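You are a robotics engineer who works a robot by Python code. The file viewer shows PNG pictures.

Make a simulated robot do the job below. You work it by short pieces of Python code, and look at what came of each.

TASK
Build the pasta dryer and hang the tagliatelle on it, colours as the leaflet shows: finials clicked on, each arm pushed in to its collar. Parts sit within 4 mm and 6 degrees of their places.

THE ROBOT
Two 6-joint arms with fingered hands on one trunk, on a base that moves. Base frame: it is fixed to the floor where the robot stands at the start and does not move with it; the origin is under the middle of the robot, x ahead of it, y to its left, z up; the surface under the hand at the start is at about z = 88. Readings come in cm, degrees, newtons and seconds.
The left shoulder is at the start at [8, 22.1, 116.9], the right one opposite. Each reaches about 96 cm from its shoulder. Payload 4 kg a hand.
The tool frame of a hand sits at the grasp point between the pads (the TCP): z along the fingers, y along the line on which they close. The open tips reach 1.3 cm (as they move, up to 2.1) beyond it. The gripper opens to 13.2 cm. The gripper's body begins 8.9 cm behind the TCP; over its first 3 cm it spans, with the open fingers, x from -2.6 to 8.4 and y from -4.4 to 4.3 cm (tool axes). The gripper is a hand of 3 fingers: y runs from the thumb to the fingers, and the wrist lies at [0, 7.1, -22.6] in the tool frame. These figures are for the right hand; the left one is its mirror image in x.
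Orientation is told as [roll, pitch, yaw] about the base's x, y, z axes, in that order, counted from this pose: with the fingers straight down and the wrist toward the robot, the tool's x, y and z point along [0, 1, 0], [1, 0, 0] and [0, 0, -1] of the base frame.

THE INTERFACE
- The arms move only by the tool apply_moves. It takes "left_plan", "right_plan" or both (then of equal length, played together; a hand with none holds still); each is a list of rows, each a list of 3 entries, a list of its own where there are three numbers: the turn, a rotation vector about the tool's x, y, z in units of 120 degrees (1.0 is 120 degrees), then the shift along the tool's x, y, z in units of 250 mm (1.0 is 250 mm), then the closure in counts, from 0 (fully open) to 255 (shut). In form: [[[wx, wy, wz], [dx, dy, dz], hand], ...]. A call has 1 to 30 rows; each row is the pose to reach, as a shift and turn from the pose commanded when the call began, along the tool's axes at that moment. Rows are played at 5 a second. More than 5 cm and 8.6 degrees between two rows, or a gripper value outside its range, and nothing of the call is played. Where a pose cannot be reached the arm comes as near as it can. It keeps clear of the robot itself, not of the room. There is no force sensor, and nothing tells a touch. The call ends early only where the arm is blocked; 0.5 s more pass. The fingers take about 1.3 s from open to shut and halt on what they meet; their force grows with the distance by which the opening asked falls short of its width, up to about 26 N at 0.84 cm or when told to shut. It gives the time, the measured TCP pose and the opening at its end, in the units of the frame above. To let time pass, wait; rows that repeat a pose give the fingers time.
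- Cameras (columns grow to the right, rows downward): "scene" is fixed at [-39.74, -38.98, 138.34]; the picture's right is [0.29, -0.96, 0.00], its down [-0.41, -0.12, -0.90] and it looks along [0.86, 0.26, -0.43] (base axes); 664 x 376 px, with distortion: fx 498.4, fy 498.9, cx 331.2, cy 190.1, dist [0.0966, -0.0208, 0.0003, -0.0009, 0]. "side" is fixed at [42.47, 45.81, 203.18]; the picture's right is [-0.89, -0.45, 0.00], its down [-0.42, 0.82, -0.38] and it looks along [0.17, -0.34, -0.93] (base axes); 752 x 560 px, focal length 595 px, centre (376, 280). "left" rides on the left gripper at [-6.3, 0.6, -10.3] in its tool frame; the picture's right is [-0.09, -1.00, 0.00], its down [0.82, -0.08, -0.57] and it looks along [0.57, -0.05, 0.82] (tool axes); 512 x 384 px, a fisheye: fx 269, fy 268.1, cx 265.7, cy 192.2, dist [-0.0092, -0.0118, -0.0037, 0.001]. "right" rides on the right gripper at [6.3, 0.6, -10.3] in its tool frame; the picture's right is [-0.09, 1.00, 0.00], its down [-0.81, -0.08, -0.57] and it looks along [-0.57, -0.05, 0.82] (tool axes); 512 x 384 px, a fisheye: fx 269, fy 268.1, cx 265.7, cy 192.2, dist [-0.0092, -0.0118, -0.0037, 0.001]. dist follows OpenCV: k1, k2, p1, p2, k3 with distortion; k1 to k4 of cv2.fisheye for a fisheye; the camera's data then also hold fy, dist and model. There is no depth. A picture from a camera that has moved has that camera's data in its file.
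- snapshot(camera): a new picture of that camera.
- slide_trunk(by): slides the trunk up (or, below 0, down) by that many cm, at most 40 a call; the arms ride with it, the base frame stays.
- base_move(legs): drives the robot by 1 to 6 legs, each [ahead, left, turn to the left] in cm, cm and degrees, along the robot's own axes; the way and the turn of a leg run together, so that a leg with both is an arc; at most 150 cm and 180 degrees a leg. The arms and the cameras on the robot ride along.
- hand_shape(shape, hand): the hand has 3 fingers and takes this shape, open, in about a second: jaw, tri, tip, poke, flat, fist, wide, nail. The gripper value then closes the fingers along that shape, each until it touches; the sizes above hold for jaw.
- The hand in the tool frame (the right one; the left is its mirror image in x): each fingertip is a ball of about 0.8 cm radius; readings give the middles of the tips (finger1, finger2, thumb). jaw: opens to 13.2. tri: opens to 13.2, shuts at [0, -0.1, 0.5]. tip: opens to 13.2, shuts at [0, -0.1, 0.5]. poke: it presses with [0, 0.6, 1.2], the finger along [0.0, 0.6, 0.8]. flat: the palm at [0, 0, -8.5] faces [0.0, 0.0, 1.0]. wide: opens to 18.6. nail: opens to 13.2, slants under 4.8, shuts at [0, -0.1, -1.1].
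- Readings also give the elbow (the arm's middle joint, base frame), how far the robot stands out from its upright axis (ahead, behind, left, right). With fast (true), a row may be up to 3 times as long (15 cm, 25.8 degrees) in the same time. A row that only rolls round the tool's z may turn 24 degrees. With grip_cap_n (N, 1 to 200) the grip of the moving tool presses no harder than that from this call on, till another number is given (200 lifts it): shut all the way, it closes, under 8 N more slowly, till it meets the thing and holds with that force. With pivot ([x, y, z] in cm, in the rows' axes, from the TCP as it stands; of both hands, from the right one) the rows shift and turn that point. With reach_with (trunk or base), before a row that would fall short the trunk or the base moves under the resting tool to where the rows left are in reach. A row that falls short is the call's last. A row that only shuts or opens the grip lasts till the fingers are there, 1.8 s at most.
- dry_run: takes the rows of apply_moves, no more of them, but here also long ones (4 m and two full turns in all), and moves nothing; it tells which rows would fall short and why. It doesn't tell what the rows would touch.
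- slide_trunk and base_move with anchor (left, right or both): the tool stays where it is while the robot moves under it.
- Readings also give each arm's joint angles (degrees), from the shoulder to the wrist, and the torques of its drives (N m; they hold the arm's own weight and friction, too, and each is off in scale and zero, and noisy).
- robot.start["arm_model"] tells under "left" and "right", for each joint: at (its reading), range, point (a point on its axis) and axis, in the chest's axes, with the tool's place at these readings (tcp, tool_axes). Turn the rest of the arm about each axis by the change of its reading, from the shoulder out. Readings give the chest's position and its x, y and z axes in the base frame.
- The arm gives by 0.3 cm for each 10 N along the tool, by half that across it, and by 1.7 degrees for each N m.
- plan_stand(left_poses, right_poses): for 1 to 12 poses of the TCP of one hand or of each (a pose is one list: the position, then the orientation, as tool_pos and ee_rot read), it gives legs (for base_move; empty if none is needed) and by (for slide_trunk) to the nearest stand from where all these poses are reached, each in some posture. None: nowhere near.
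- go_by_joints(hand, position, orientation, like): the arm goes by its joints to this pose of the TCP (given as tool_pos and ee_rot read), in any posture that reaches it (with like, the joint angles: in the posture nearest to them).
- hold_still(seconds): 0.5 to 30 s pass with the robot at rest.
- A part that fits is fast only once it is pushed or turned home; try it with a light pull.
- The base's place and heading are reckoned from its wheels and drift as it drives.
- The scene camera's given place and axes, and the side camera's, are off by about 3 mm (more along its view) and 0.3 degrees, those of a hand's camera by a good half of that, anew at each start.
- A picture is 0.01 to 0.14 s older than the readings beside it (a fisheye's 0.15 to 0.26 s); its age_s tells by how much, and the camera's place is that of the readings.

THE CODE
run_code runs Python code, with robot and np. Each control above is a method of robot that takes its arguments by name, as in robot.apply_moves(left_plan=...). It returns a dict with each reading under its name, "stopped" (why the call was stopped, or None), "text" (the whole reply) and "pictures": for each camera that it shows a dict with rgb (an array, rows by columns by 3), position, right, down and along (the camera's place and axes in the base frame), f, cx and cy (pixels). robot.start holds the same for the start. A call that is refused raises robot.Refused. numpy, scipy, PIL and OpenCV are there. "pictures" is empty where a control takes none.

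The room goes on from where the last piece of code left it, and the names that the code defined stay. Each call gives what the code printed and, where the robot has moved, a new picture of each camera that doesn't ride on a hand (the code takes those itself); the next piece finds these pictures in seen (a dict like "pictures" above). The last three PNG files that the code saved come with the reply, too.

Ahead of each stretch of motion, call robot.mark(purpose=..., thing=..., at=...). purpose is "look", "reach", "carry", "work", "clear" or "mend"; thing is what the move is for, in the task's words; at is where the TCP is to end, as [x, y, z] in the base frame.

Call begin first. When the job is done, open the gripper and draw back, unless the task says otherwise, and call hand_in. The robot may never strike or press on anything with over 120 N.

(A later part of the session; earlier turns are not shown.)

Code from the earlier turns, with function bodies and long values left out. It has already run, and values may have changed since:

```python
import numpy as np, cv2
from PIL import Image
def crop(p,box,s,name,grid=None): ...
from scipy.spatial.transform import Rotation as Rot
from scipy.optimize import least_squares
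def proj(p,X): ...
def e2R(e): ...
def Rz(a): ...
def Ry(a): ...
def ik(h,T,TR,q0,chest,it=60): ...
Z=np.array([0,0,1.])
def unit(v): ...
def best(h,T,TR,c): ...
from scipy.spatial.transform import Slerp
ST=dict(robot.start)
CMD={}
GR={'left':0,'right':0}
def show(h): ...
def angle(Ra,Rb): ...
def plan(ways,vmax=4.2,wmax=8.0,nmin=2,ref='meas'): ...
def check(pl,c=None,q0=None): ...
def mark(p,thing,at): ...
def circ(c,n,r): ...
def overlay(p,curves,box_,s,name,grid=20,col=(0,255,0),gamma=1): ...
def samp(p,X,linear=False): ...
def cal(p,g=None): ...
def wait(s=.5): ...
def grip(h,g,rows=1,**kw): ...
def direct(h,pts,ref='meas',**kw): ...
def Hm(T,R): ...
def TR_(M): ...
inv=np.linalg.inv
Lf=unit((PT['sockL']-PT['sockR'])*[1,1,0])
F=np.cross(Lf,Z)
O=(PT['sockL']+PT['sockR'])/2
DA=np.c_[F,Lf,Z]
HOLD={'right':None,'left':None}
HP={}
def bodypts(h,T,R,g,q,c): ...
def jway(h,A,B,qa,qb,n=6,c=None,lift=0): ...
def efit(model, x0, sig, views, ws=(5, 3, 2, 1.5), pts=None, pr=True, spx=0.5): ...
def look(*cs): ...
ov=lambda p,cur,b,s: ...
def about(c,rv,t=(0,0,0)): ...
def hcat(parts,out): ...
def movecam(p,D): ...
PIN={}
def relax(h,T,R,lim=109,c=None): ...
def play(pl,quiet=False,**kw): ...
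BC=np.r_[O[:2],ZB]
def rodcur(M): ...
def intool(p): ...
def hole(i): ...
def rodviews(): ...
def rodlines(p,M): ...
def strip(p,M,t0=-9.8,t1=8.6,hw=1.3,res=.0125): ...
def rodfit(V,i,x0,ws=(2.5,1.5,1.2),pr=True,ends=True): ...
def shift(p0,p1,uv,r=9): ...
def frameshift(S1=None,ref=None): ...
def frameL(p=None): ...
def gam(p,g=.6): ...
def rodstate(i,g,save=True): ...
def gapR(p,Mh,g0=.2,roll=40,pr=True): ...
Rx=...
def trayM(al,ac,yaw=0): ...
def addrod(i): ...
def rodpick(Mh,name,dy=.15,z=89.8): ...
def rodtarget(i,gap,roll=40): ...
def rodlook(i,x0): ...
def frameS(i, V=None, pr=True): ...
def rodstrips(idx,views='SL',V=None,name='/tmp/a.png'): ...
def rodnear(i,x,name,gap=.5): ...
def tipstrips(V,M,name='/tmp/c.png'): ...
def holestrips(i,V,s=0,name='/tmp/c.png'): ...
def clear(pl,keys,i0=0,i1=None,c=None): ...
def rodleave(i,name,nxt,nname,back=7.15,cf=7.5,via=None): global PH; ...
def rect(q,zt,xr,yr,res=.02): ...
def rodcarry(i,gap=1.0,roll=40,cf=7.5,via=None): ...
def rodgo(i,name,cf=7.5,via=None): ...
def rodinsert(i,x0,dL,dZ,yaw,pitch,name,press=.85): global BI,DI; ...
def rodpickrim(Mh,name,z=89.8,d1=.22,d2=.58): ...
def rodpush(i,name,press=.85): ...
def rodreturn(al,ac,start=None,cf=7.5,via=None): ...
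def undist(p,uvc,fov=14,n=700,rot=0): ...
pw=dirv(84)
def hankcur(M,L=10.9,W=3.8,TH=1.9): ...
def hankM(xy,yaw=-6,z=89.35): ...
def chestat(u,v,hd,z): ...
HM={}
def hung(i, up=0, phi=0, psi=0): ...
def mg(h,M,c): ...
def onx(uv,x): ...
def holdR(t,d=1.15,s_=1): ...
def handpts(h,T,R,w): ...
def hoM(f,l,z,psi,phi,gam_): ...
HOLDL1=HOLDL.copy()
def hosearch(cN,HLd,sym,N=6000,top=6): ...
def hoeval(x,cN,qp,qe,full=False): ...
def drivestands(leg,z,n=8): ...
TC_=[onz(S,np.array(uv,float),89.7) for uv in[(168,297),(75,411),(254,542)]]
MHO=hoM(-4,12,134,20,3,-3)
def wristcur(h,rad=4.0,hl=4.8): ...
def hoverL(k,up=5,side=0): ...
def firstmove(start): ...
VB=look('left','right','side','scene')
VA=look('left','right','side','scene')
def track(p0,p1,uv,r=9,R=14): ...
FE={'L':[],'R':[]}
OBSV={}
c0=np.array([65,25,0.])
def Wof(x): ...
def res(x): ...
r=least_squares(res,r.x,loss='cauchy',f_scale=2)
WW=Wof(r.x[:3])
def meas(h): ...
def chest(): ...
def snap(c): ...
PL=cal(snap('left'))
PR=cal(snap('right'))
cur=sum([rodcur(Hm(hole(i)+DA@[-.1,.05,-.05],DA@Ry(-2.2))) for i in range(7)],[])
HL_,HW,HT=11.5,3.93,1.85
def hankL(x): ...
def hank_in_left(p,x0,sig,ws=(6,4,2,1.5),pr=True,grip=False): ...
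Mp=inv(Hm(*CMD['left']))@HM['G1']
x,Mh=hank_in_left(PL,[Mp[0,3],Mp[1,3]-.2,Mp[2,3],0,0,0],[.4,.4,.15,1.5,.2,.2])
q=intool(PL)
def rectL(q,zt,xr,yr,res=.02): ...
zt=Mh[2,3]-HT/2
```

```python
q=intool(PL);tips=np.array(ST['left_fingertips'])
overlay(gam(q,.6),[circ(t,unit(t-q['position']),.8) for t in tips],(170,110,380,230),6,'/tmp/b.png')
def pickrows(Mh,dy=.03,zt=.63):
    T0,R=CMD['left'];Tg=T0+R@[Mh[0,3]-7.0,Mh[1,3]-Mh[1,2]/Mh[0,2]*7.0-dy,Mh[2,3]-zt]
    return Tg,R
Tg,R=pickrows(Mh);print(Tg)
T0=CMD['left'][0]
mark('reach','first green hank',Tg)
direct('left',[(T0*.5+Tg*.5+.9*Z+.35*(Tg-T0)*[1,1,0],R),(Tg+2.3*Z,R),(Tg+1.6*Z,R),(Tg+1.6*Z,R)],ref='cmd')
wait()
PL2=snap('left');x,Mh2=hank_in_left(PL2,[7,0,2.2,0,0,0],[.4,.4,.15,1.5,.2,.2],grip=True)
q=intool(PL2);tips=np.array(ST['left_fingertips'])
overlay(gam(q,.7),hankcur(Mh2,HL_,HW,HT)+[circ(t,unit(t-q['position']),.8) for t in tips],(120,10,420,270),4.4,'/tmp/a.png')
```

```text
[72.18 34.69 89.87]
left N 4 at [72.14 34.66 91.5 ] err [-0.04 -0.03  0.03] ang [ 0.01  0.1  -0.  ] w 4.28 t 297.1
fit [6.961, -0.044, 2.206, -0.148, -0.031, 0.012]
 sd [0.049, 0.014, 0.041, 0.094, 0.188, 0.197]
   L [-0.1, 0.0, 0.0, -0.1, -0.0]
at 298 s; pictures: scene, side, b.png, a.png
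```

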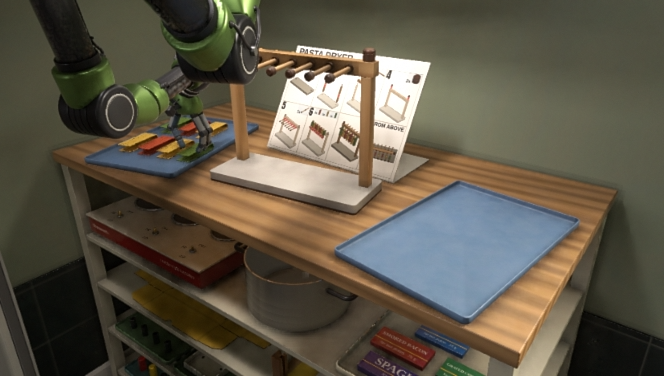

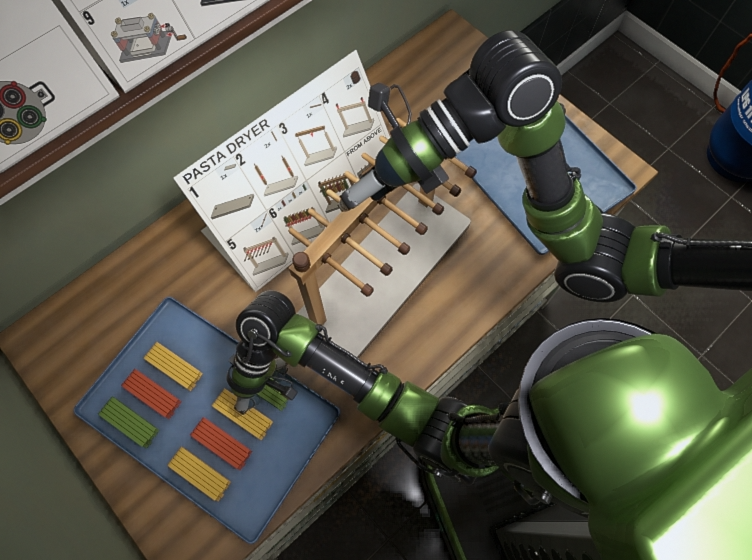

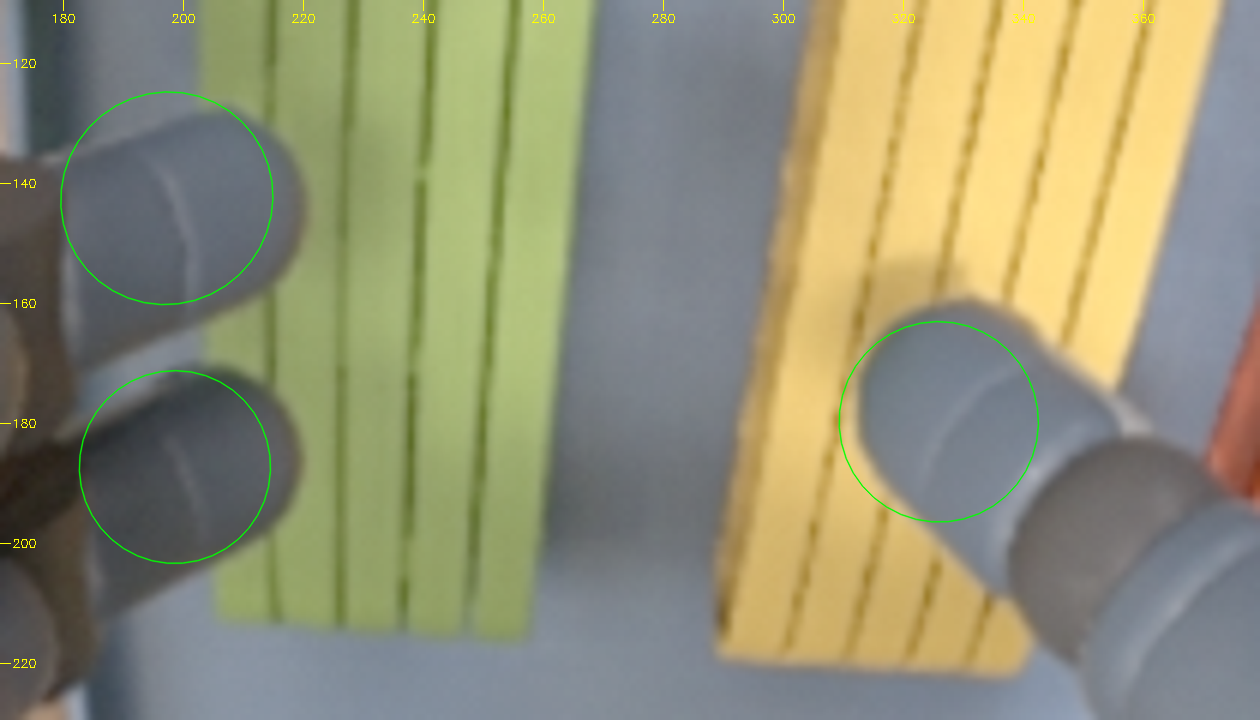

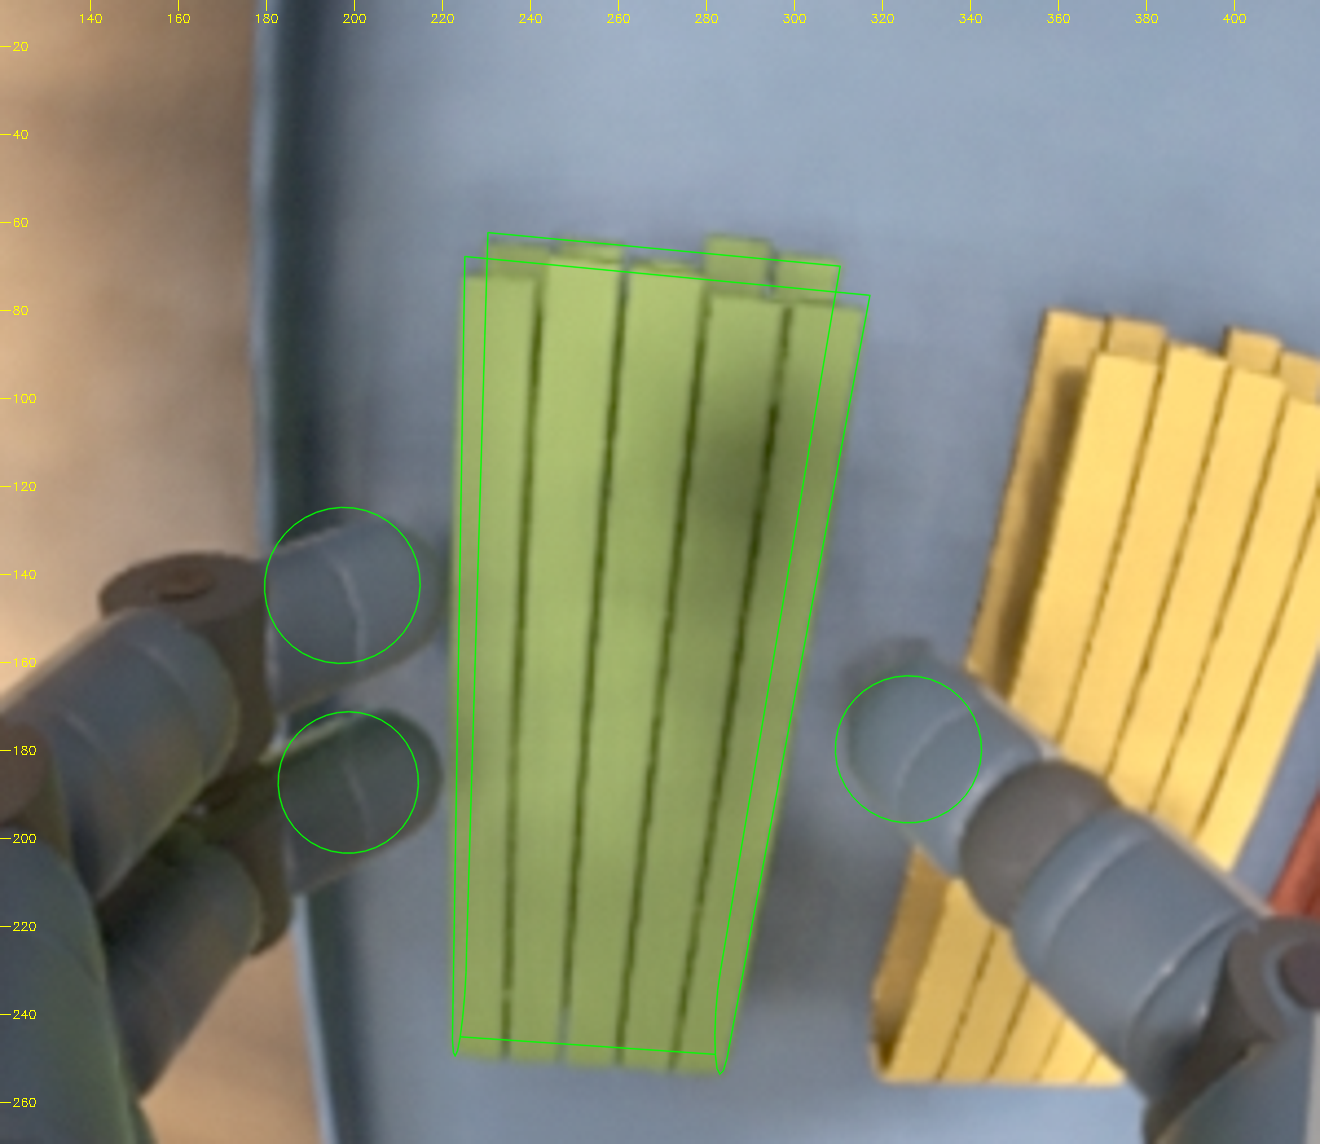

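```python
Tg,R=pickrows(Mh2,dy=-.17,zt=.6);print(Tg)
mark('reach','first green hank',Tg)
direct('left',[(Tg+1.1*Z,R),(Tg+.5*Z,R),(Tg,R),(Tg,R)],ref='cmd')
grip('left',255,grip_cap_n=6)
wait()
p=snap('left');x,Mh3=hank_in_left(p,[7,-.2,.55,0,0,0],[.4,.4,.3,2,2,3],grip=True)
q=intool(p);overlay(gam(q,.7),hankcur(Mh3,HL_,HW,HT),(120,10,420,300),3.6,'/tmp/a.png');show('left')
```

```text
[72.13 34.55 89.87]
left N 4 at [72.27 34.47 89.89] err [ 0.14 -0.08  0.02] ang [0. 0. 0.] w 4.26 t 298.6
left w 2.77 [[-1.18, 2.01, 0.48], [1.21, 2.18, 0.47], [0.06, -2.42, 0.29]] [72.18 34.58 89.89]
fit [7.014, -0.273, 0.633, -0.076, -0.418, 2.582]
 sd [0.076, 0.017, 0.063, 0.09, 0.423, 1.003]
   L [-0.0, 0.0, 0.1, -0.1, -0.0]
left t 300.3 pos [71.74, 36.06, 89.88] rot [0.0, -0.3, -94.3] w 2.86 q [37.2, 4.6, 0.0, 93.9, -40.0, -95.7, -96.2] 
   tips [[-1.18, 2.01, 0.48], [1.21, 2.18, 0.47], [-0.08, -2.23, 0.42]] tq [-0.9, 9.2, 0.34, 6.54, -0.46, 0.19, -0.1]
at 300 s; pictures: scene, side, a.png
```

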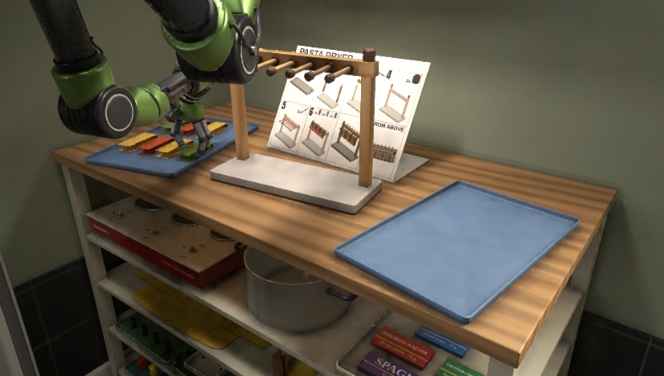

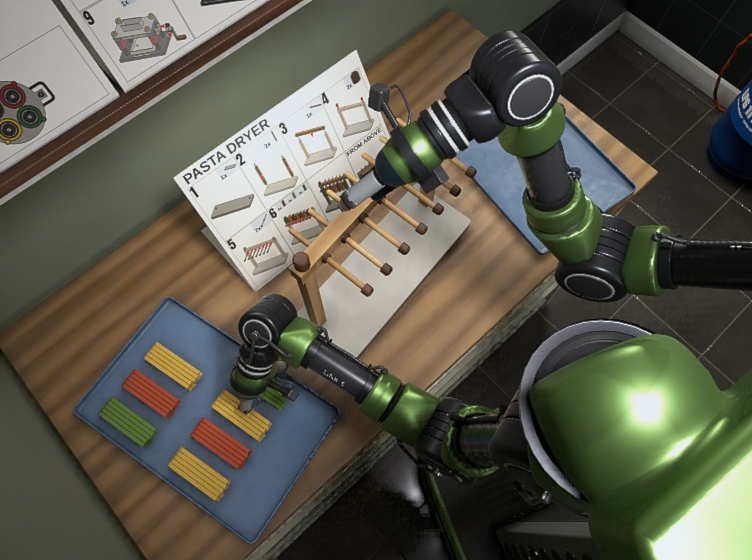

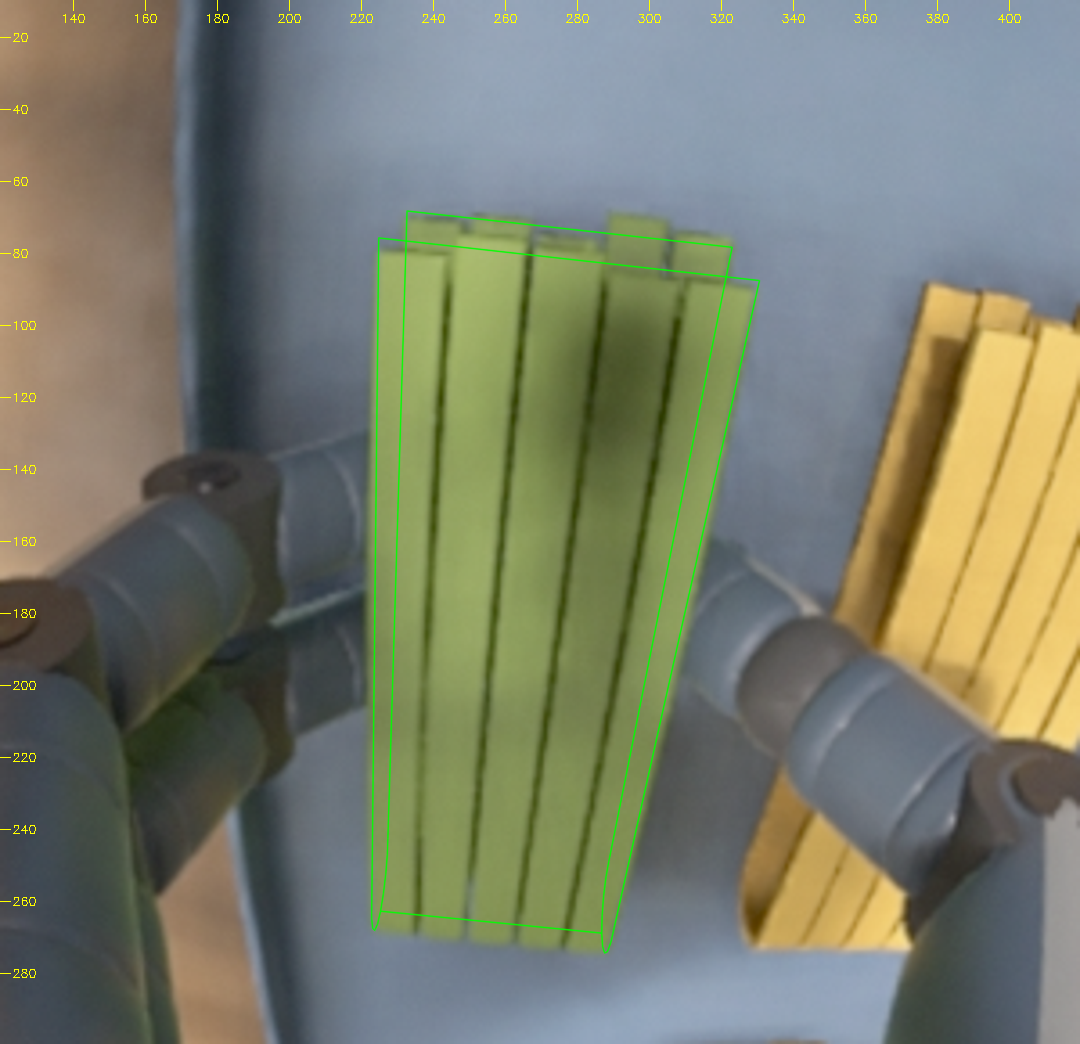

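```python
HKP=(np.array([[w_,0,a_] for w_ in(-1.1,1.1) for a_ in(-.9,-4,-7,-10.6)]),1.0)
HOLD['left']=HOLDL=hankL([7.0,-.08,.6,0,0,0]);HP['left']=HKP;HP['right']=HKP
def armarm(pl,skip=()):
    c=chest();B={};N=len(next(iter(pl.values())))
    for h in GR:
        q=np.array(ST[h+'_joint angles'],float);B[h]=[]
        for T,R,g in (pl[h] if h in pl else [CMD[h]+(GR[h],)]*N):
            q,e=ik(h,T,R,q,c);B[h].append(bodypts(h,T,R,g,q,c))
    return [round(float((np.linalg.norm(a[0][:,None]-b[0][None],axis=2)-a[1][:,None]-b[1][None]).min()),1) for a,b in zip(B['left'],B['right'])]
def tohand(start=None,out=5,up=0):
    c=chest();T,R=start or CMD['left'];B=TR_(MHO@inv(HOLD['left']));B1=(B[0]-5*B[1][:,2],B[1])
    A0=(T+2.0*Z,R);A=(T+5*Z+1.0*pw,R);way=[A0+(None,1.5),A]
    for k,(T_,R_) in enumerate(jway('left',A,B1,best('left',*A,c),best('left',*B1,c),6)):
        t=(k+1)/6;T2=T_+np.sin(np.pi*t)*(out*Lf+up*Z);way.append((T2,relax('left',T2,R_,106)))
    return way+[B+(None,1.5)]
KD=['postL','finL','beam','rod0','rod1','leaflet']
for out,up in[(0,0),(3,0),(6,0),(4,3),(8,2)]:
    pl=plan({'left':tohand(out=out,up=up)},ref='cmd',vmax=4.2,wmax=7.5);print(out,up,len(pl['left']),clear(pl,KD,3),armarm(pl)[-6:])
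check(pl);print([(DA.T@(p[0]-BC)).round().tolist() for p in pl['left'][::2]])
```

```text
0 0 25 (0.2, 'finL', 17, 55) [6.6, 4.0, 3.1, 2.1, 2.2, 2.7]
3 0 25 (1.9, 'finL', 17, 55) [7.1, 4.3, 3.0, 2.0, 2.2, 2.7]
6 0 25 (2.8, 'finL', 24, 60) [7.6, 4.6, 2.9, 1.9, 2.2, 2.7]
4 3 25 (2.8, 'finL', 24, 60) [6.8, 4.3, 3.0, 2.0, 2.2, 2.7]
8 2 25 (2.8, 'finL', 24, 60) [7.7, 4.8, 2.9, 1.9, 2.2, 2.7]
left N 24 margin 12 maxdq 7 min|q6| 91 qend [  55.    8.    0.  130.   71.  -91. -146.] {'table': (0.3, 0, 57), 'postL': (2.9, 0, 41), 'beam': (2.5, 2, 41), 'finL': (2.8, 24, 60), 'rod0': (5.3, 24, 56), 'pasta': (-2.0, 0, 57)}
 arm-arm 1.9 22
[[-1.0, 34.0, -27.0], [-1.0, 34.0, -25.0], [-0.0, 35.0, -20.0], [2.0, 35.0, -18.0], [3.0, 34.0, -14.0], [4.0, 33.0, -10.0], [4.0, 32.0, -5.0], [4.0, 29.0, -1.0], [3.0, 27.0, 4.0], [1.0, 24.0, 8.0], [-3.0, 21.0, 12.0], [-4.0, 17.0, 12.0], [-4.0, 15.0, 11.0]]
at 300 s; pictures: none, as the robot has not moved
```

```python
pl=plan({'left':tohand(out=5,up=3)},ref='cmd',vmax=4.2,wmax=7.5)
mark('carry','first green hank',pl['left'][-1][0]);play(pl);wait()
VH=look('left','right','side','scene')
x,MhL=hank_in_left(VH['L'],[7,-.27,.6,0,0,0],[.4,.4,.3,2,2,3],grip=True)
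q=intool(VH['L'])
Mw=Hm(*CMD['left'])@HOLD['left']
hcat([ov(gam(q,.8),hankcur(MhL,HL_,HW,HT),(130,10,420,330),2.4),ov(gam(VH['R'],.7),hankcur(Mw,HL_,HW,HT),(150,60,380,290),3.2)],'/tmp/a.png');show('left')
```

```text
left N 24 at [ 65.37  16.4  127.56] err [-0.08 -0.01 -0.07] ang [-0.12  0.05 -0.31] w 2.86 t 305.8
fit [6.744, -0.294, 0.407, -0.28, 1.874, 1.32]
 sd [0.08, 0.018, 0.066, 0.091, 0.464, 1.126]
   L [0.0, 0.0, -0.0, 0.1, 0.1]
left t 306.3 pos [65.39, 17.72, 127.55] rot [70.0, 2.8, 165.2] w 2.86 q [55.0, 8.2, 0.0, 130.6, 71.5, -91.5, -145.4] 
   tips [[-1.18, 2.01, 0.48], [1.21, 2.18, 0.47], [-0.08, -2.23, 0.42]] tq [0.17, 9.91, 0.54, 5.48, 0.56, 0.89, 0.21]
at 306 s; pictures: scene, side, a.png
```

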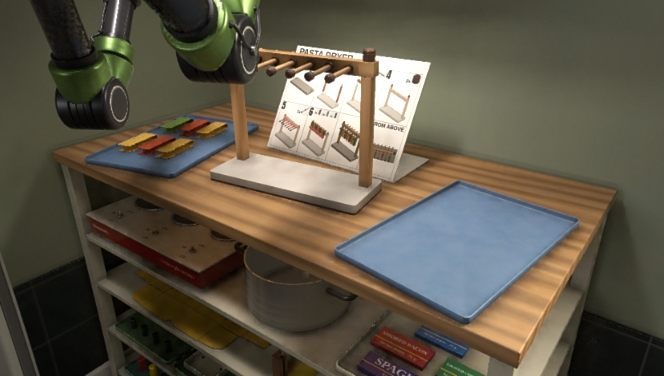

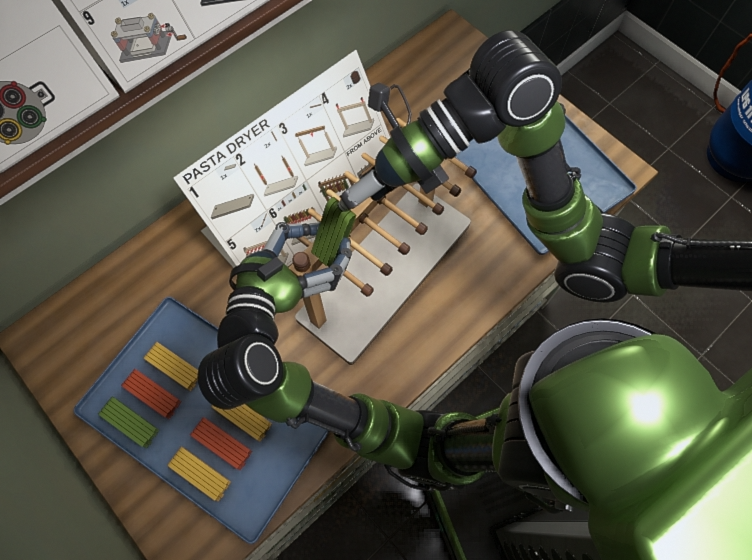

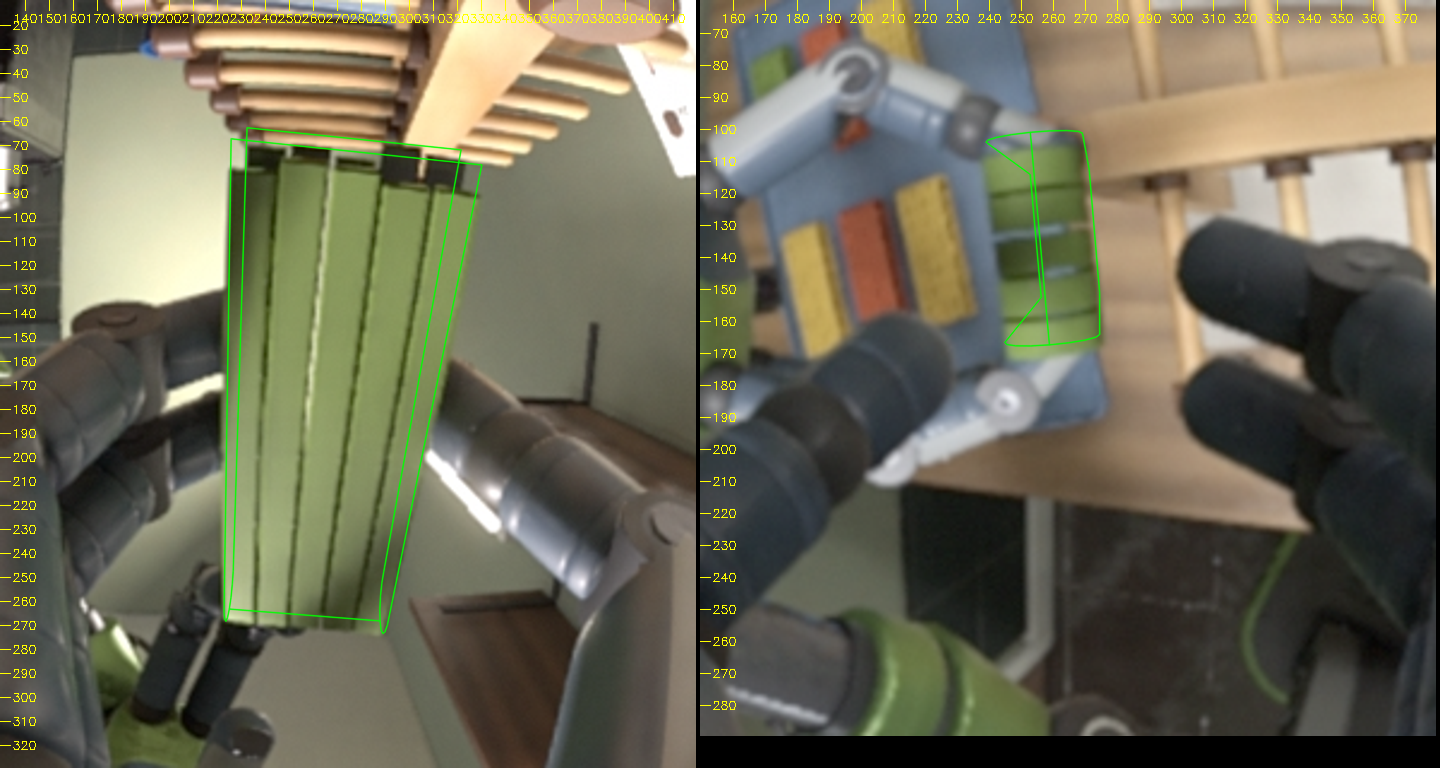

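```python
def holdR(t,d=1.2,wo=.3):
    c,s=np.cos(np.radians(t)),np.sin(np.radians(t));z=np.array([s,0,-c]);y=np.array([0,-1.,0]);R=np.c_[np.cross(y,z),y,z]
    return inv(Hm(np.array([wo,0,-d])-.45*z,R))
def pert(M0,x): return M0@Hm(np.array(x[:3],float),Rz(x[5])@Ry(x[4])@Rx(x[3]))   # w,n,a, roll about w, pitch about n, yaw about a
def topedges(M,q,legs=False,sides=(-1,1),wr=(-1.7,1.7)):
    P=lambda w,n,a:M[:3,:3]@[w,n,a]+M[:3,3];r=HT/2;o=[]
    cam=inv(M)@np.r_[q['position'],1];v=np.array([cam[1],cam[2]+r]);D=np.linalg.norm(v);b=np.arctan2(v[1],v[0]);dl=np.arccos(r/D)
    for s in sides:
        th=b-s*dl;o.append(np.linspace(P(wr[0],r*np.cos(th),-r+r*np.sin(th)),P(wr[1],r*np.cos(th),-r+r*np.sin(th)),8))
    th=np.radians(np.linspace(35,145,8))
    for s in((-1,) if legs else(-1,1)): o.append(np.array([P(s*HW/2,r*np.cos(t),-r+r*np.sin(t)) for t in th]))
    if legs:
        for s in(-1,1): o+=[np.linspace(P(HW/2,s*r,-2),P(HW/2,s*r,-6),6),np.linspace(P(HW/2,s*r,-6.5),P(HW/2,s*r,-10.8),6)]
    return o
def hank_in_right(p,M0,sig,ws=(6,4,2,1.5),pr=True,**kw):
    q=intool(p);x=efit(lambda x,k:topedges(pert(M0,x),q,**kw),np.zeros(6),sig,{'R':q},ws=ws,pr=pr);return x,pert(M0,x)
M0=inv(Hm(*CMD['right']))@Mw
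x,MhR=hank_in_right(VH['R'],M0,[.4,.4,.25,.3,.3,2])
overlay(gam(intool(VH['R']),.7),hankcur(MhR,HL_,HW,HT),(210,80,310,190),8,'/tmp/a.png')
Mw2=Hm(*CMD['right'])@MhR
overlay(VH['S'],hankcur(Mw2,HL_,HW,HT),(300,185,380,275),10,'/tmp/b.png')
HOLDR=holdR(14);c=chest()
print('final',[round(mg('right',hung(i,0,2.3,4)@inv(HOLDR),c)[0]) for i in range(7)],'entry',[round(mg('right',hung(i,12.3,15,10)@inv(HOLDR),c)[0]) for i in range(7)],'mid',[round(mg('right',hung(i,6,12,8)@inv(HOLDR),c)[0]) for i in range(7)],'ho',mg('right',MHO@inv(HOLDR),c))
```

```text
fit [-0.03, 0.12, 0.154, 0.002, -0.002, 2.564]
 sd [0.019, 0.014, 0.111, 0.3, 0.299, 0.617]
   R [-0.1, 0.1, 0.0, -0.5]
final [24, 20, 17, 14, 11, 8, 5] entry [19, 16, 13, 10, 8, 6, 4] mid [24, 21, 18, 15, 12, 9, 7] ho (np.float64(20.7090130565484), array([-45.9 ,  48.05,   0.  ,  94.53,  47.64, -94.29, 131.39]))
at 306 s; pictures: a.png, b.png
```

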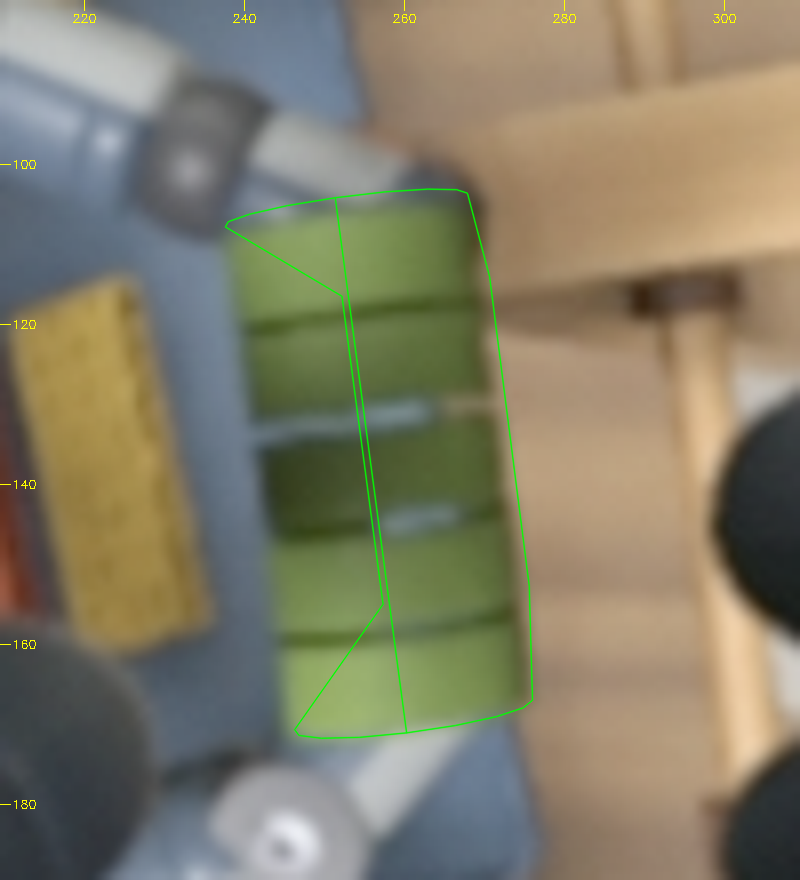

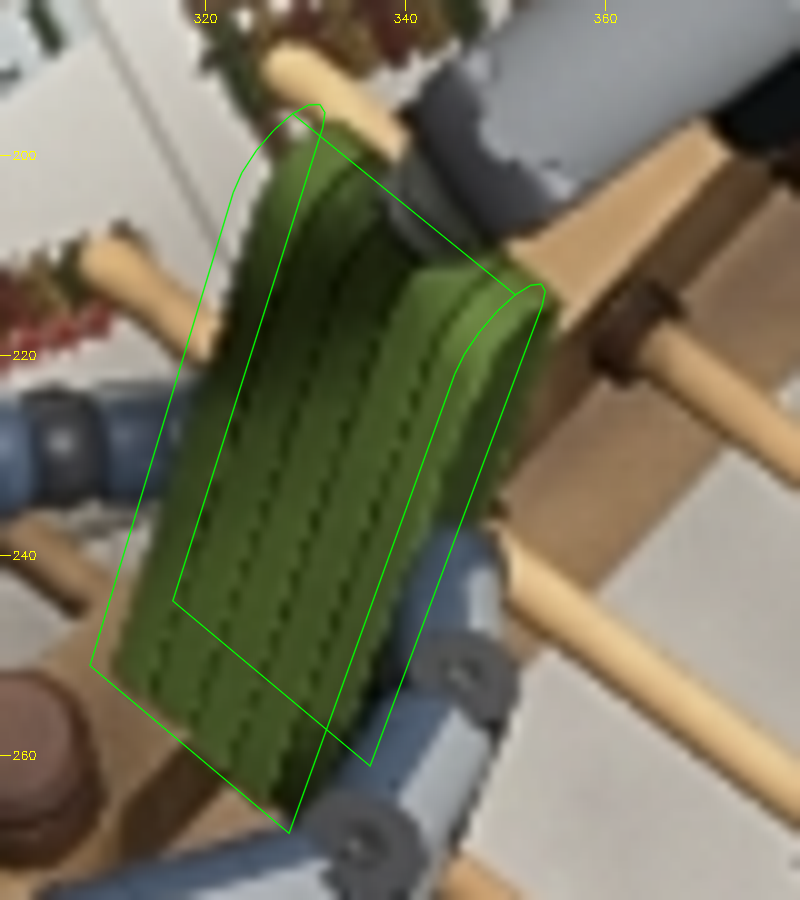

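```python
MhR=pert(M0,[-.05,.15,0,0,0,1.0])
B=TR_(Hm(*CMD['right'])@MhR@inv(HOLDR))
Rm=Slerp([0,1],Rot.from_matrix([CMD['right'][1],B[1]]))(.7).as_matrix()
pl=plan({'right':[(B[0]-2.2*B[1][:,2],Rm),B+(None,1.5)]},ref='cmd',vmax=2,wmax=4);print(armarm(pl))
mark('reach','first green hank',B[0]);play(pl);wait()
p=snap('right');x,MhR2=hank_in_right(p,HOLDR,[.3,.3,.25,1.5,1.5,2],legs=True)
q=intool(p);tips=np.array(ST['right_fingertips'])
overlay(gam(q,.7),hankcur(MhR2,HL_,HW,HT)+[circ(t,unit(t-q['position']),.8) for t in tips],(180,70,340,230),6,'/tmp/a.png')
crop(gam(q,.7),(180,70,340,230),6,'/tmp/b.png')
```

```text
[2.7, 2.1, 0.9, 0.5, 0.5]
right N 4 at [ 64.58  14.04 133.31] err [-0.12  0.07 -0.03] ang [-0.07 -0.11  0.06] w 3.12 t 307.7
fit [0.13, -0.008, 0.159, 0.44, 2.521, 1.15]
 sd [0.029, 0.009, 0.05, 0.134, 0.282, 0.41]
   R [0.1, -0.1, -0.1, -0.0, 0.0, 0.4, -0.5]
at 308 s; pictures: scene, side, a.png, b.png
```

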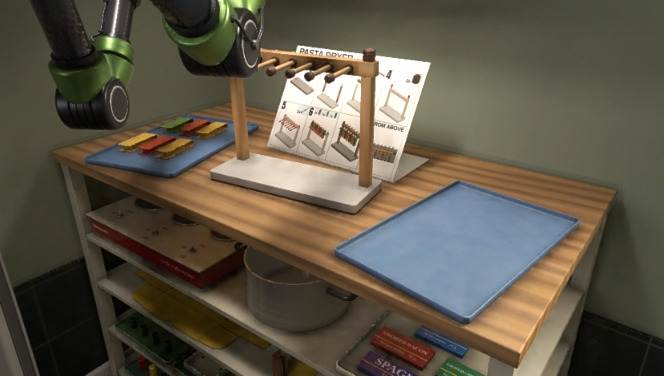

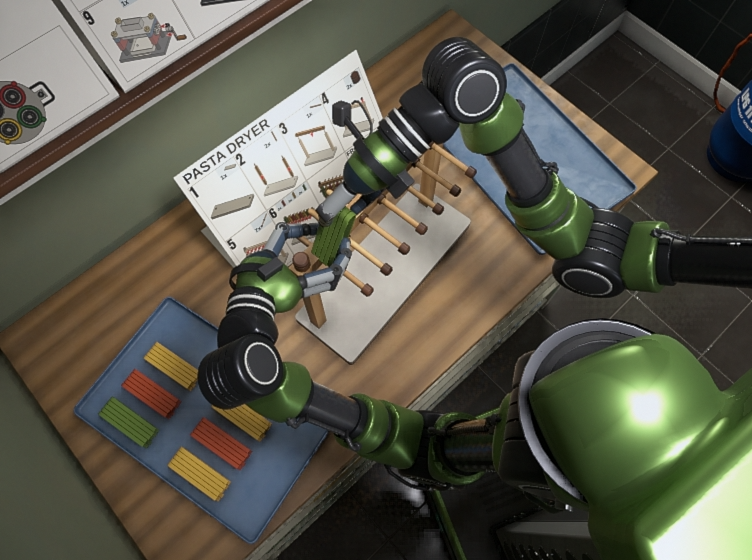

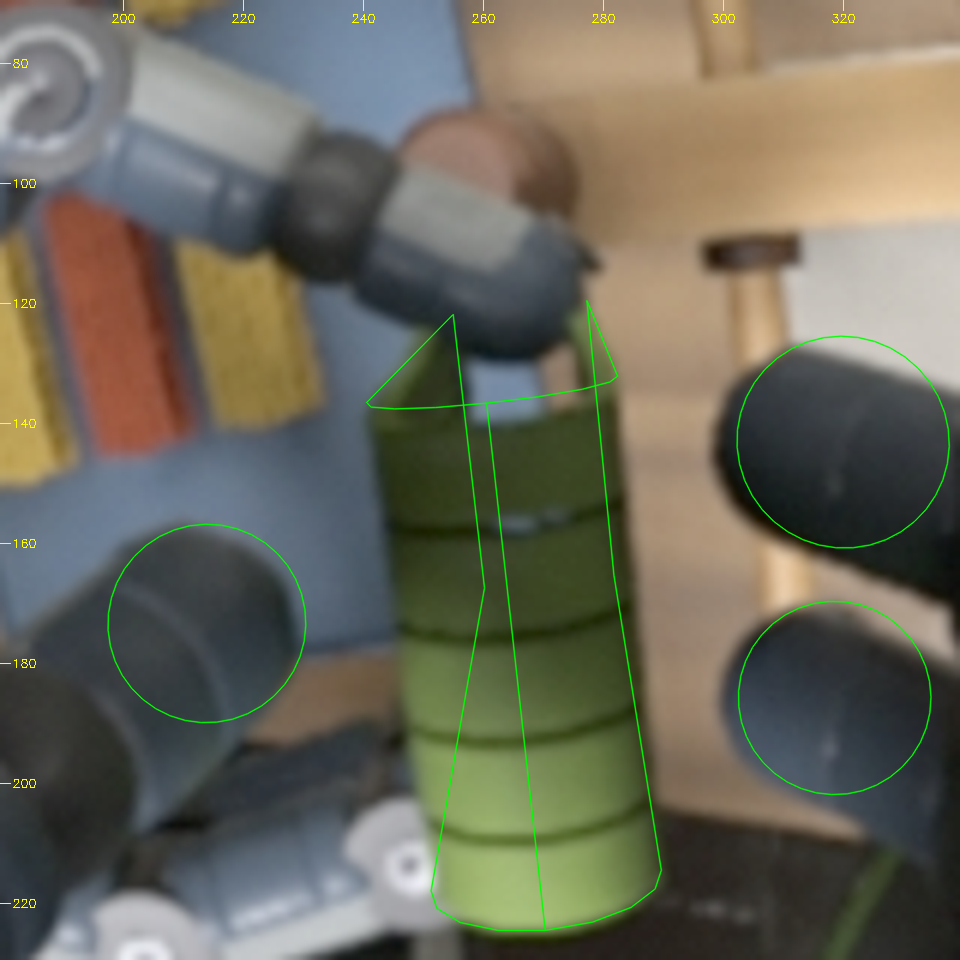

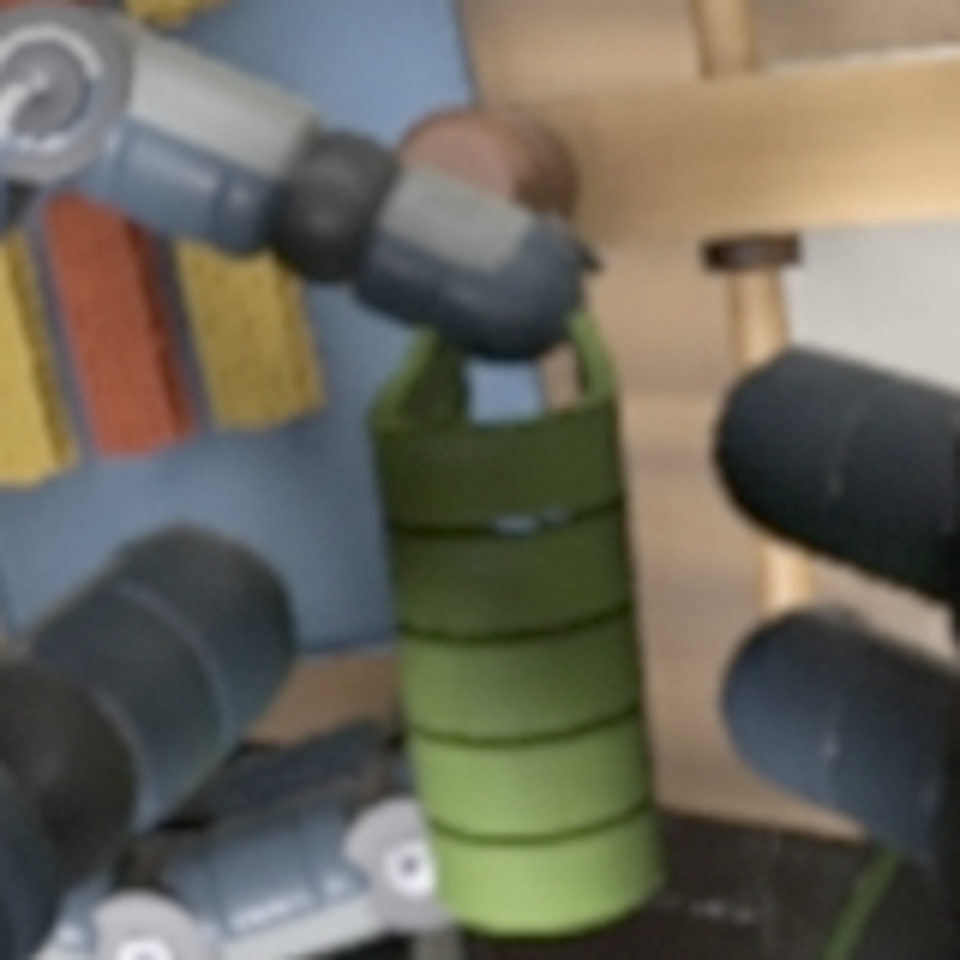

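```python
mark('reach','first green hank',CMD['right'][0])
grip('right',255,grip_cap_n=6)
p1=snap('right')
mark('clear','first green hank',CMD['left'][0])
grip('left',160);HOLD['left']=None
wait()
p2=snap('right');pL=snap('left')
hcat([(crop,gam(p1,.7),(190,80,330,240),4.5),(crop,gam(p2,.7),(190,80,330,240),4.5)],'/tmp/a.png')
x,MhL=hank_in_left(pL,[6.9,-.27,.5,0,0,0],[.4,.4,.3,2,2,3],grip=False)
overlay(gam(intool(pL),.8),hankcur(MhL,HL_,HW,HT),(130,10,420,330),3,'/tmp/b.png');show('right');show('left')
```

```text
right w 1.64 [[1.16, 1.69, 0.53], [-1.15, 1.71, 0.58], [0.06, -1.7, 0.4]] [ 64.58  14.02 133.28]
left w 4.84 [[-1.2, 3.22, 0.49], [1.21, 3.29, 0.6], [-0.03, -3.3, 0.4]] [ 65.37  16.4  127.56]
fit [6.876, -0.283, 0.44, 0.083, 1.183, 1.296]
 sd [0.085, 0.019, 0.067, 0.116, 0.549, 1.113]
   L [0.1, -0.1, 0.0, 0.2, -0.0]
right t 311.0 pos [64.65, 15.32, 133.3] rot [17.5, 19.8, -102.3] w 1.69 q [-46.1, 47.9, 0.0, 95.6, 47.9, -95.0, 131.1] 
   tips [[1.16, 1.69, 0.53], [-1.19, 1.62, 0.52], [0.06, -1.7, 0.4]] tq [-0.86, 22.49, -0.6, 4.11, 0.35, 0.7, -0.14]
left t 311.0 pos [65.39, 17.72, 127.56] rot [70.0, 2.8, 165.2] w 4.85 q [55.0, 8.2, 0.0, 130.6, 71.6, -91.5, -145.3] 
   tips [[-1.2, 3.22, 0.49], [1.21, 3.29, 0.6], [-0.03, -3.3, 0.4]] tq [-0.27, 9.91, 0.9, 6.12, 0.67, 0.9, 0.14]
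at 311 s; pictures: scene, side, a.png, b.png
```

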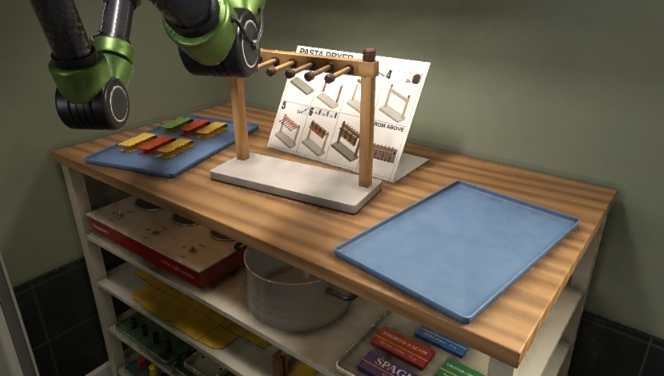

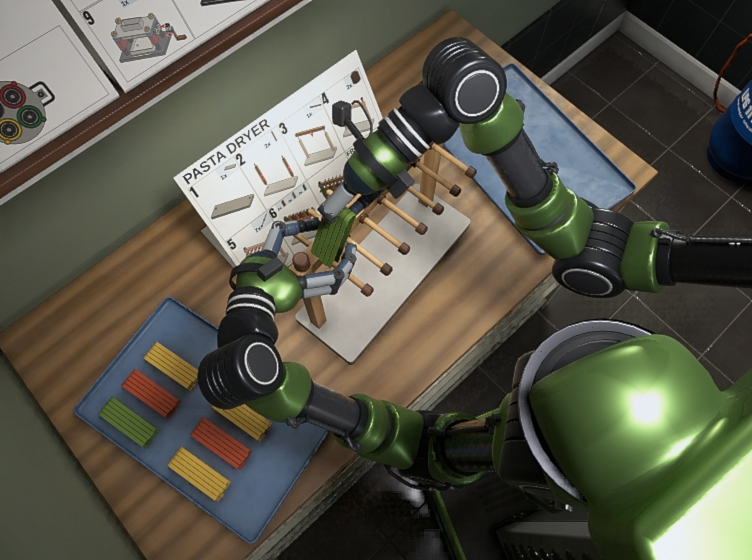

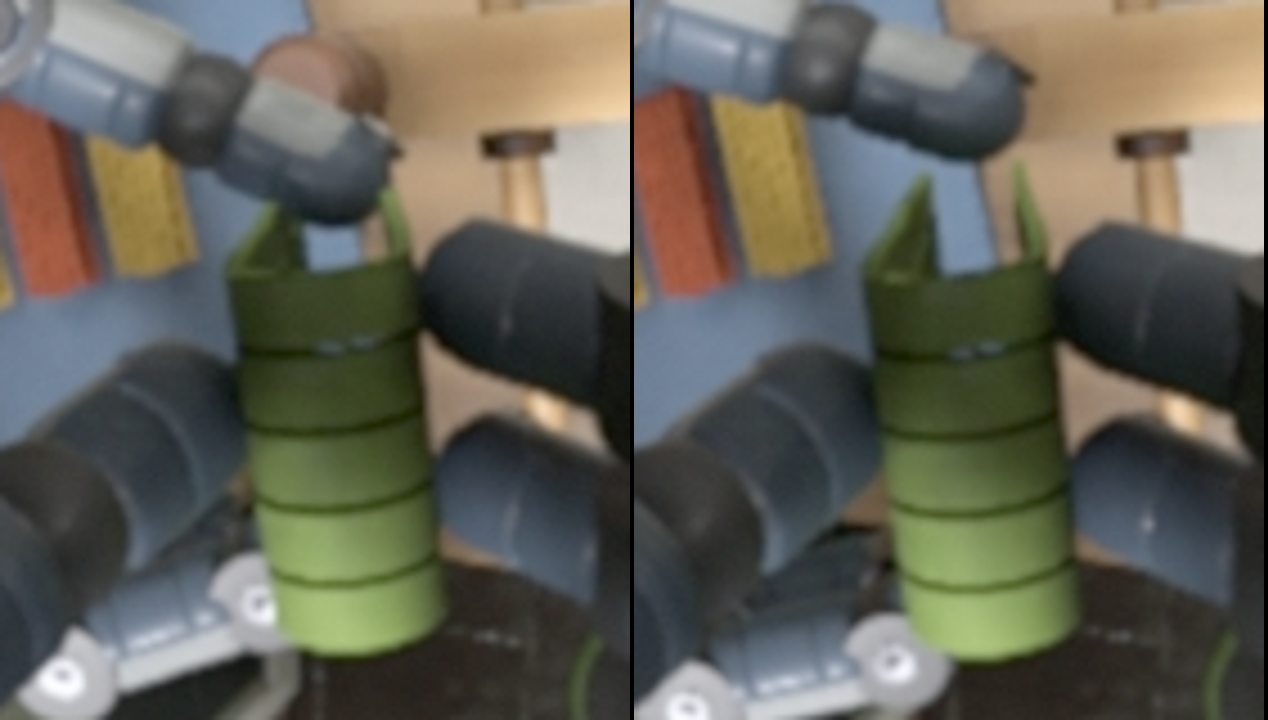

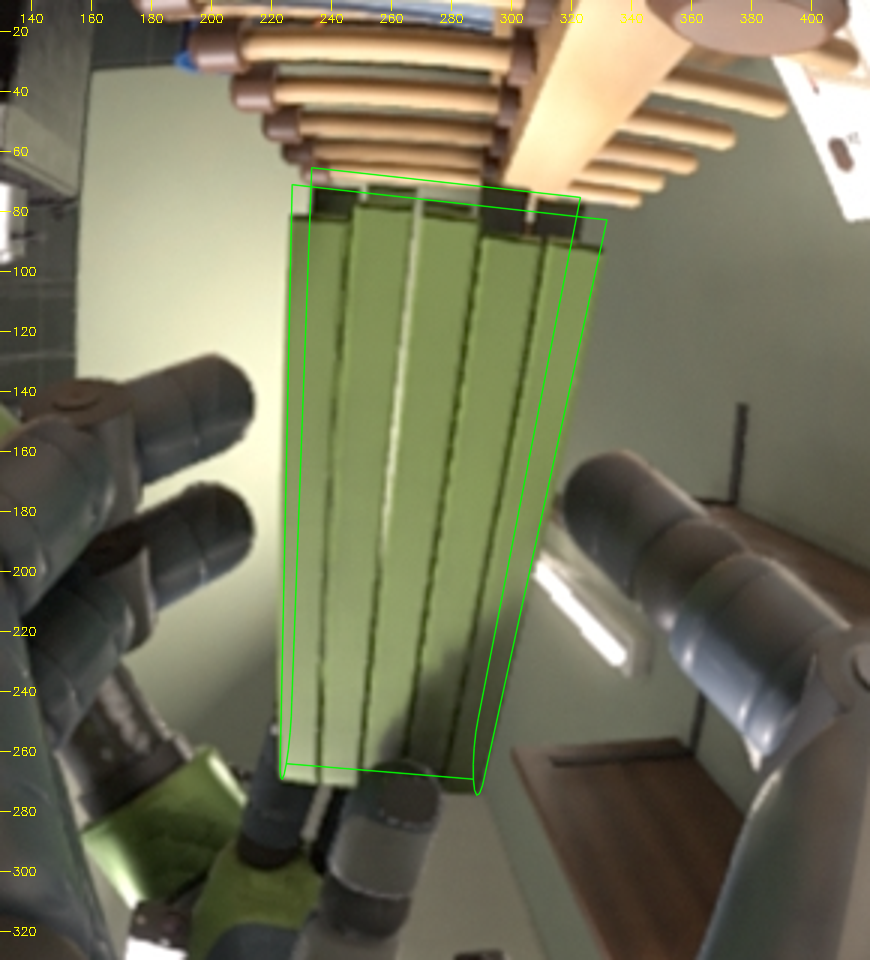

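```python
def topedges(M,q,legs=True,sides=(-1,1),wr=(-1.7,1.7)):
    P=lambda w,n,a:M[:3,:3]@[w,n,a]+M[:3,3];r=HT/2;o=[]
    cam=inv(M)@np.r_[q['position'],1];v=np.array([cam[1],cam[2]+r]);D=np.linalg.norm(v);b=np.arctan2(v[1],v[0]);dl=np.arccos(r/D)
    for s in sides:
        th=b-s*dl
        for w0,w1 in((-1.75,-.1),(.1,1.75)): o.append(np.linspace(P(w0,r*np.cos(th),-r+r*np.sin(th)),P(w1,r*np.cos(th),-r+r*np.sin(th)),6))
    th=np.radians(np.linspace(35,145,8))
    o.append(np.array([P(-HW/2,r*np.cos(t),-r+r*np.sin(t)) for t in th]))
    if legs:
        th=np.radians(np.linspace(65,105,5));ri=r-.22
        o.append(np.array([P(HW/2,ri*np.cos(t),-r+ri*np.sin(t)) for t in th]))
        for s in(-1,1): o+=[np.linspace(P(HW/2,s*r,-2),P(HW/2,s*r,-6),6),np.linspace(P(HW/2,s*r,-6.5),P(HW/2,s*r,-10.6),6)]
    return o
x,MhR=hank_in_right(p2,HOLDR,[.3,.3,.25,2,3,2],ws=(4,3,2,1.5))
q=intool(p2);overlay(gam(q,.7),hankcur(MhR,11.3,HW,HT),(215,95,315,235),7,'/tmp/a.png')
print(MhR.round(2))
```

```text
fit [-0.056, 0.036, 0.01, 0.608, -0.503, 1.063]
 sd [0.015, 0.009, 0.038, 0.141, 0.205, 0.398]
   R [-0.3, -0.1, 0.4, 0.1, 0.1, -0.2, -0.2, 0.2, 0.1, -0.1]
[[ 0.97 -0.02  0.23 -0.05]
 [-0.02 -1.    0.01 -0.04]
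 [ 0.23 -0.01 -0.97 -0.81]
 [ 0.    0.    0.    1.  ]]
at 311 s; pictures: a.png
```

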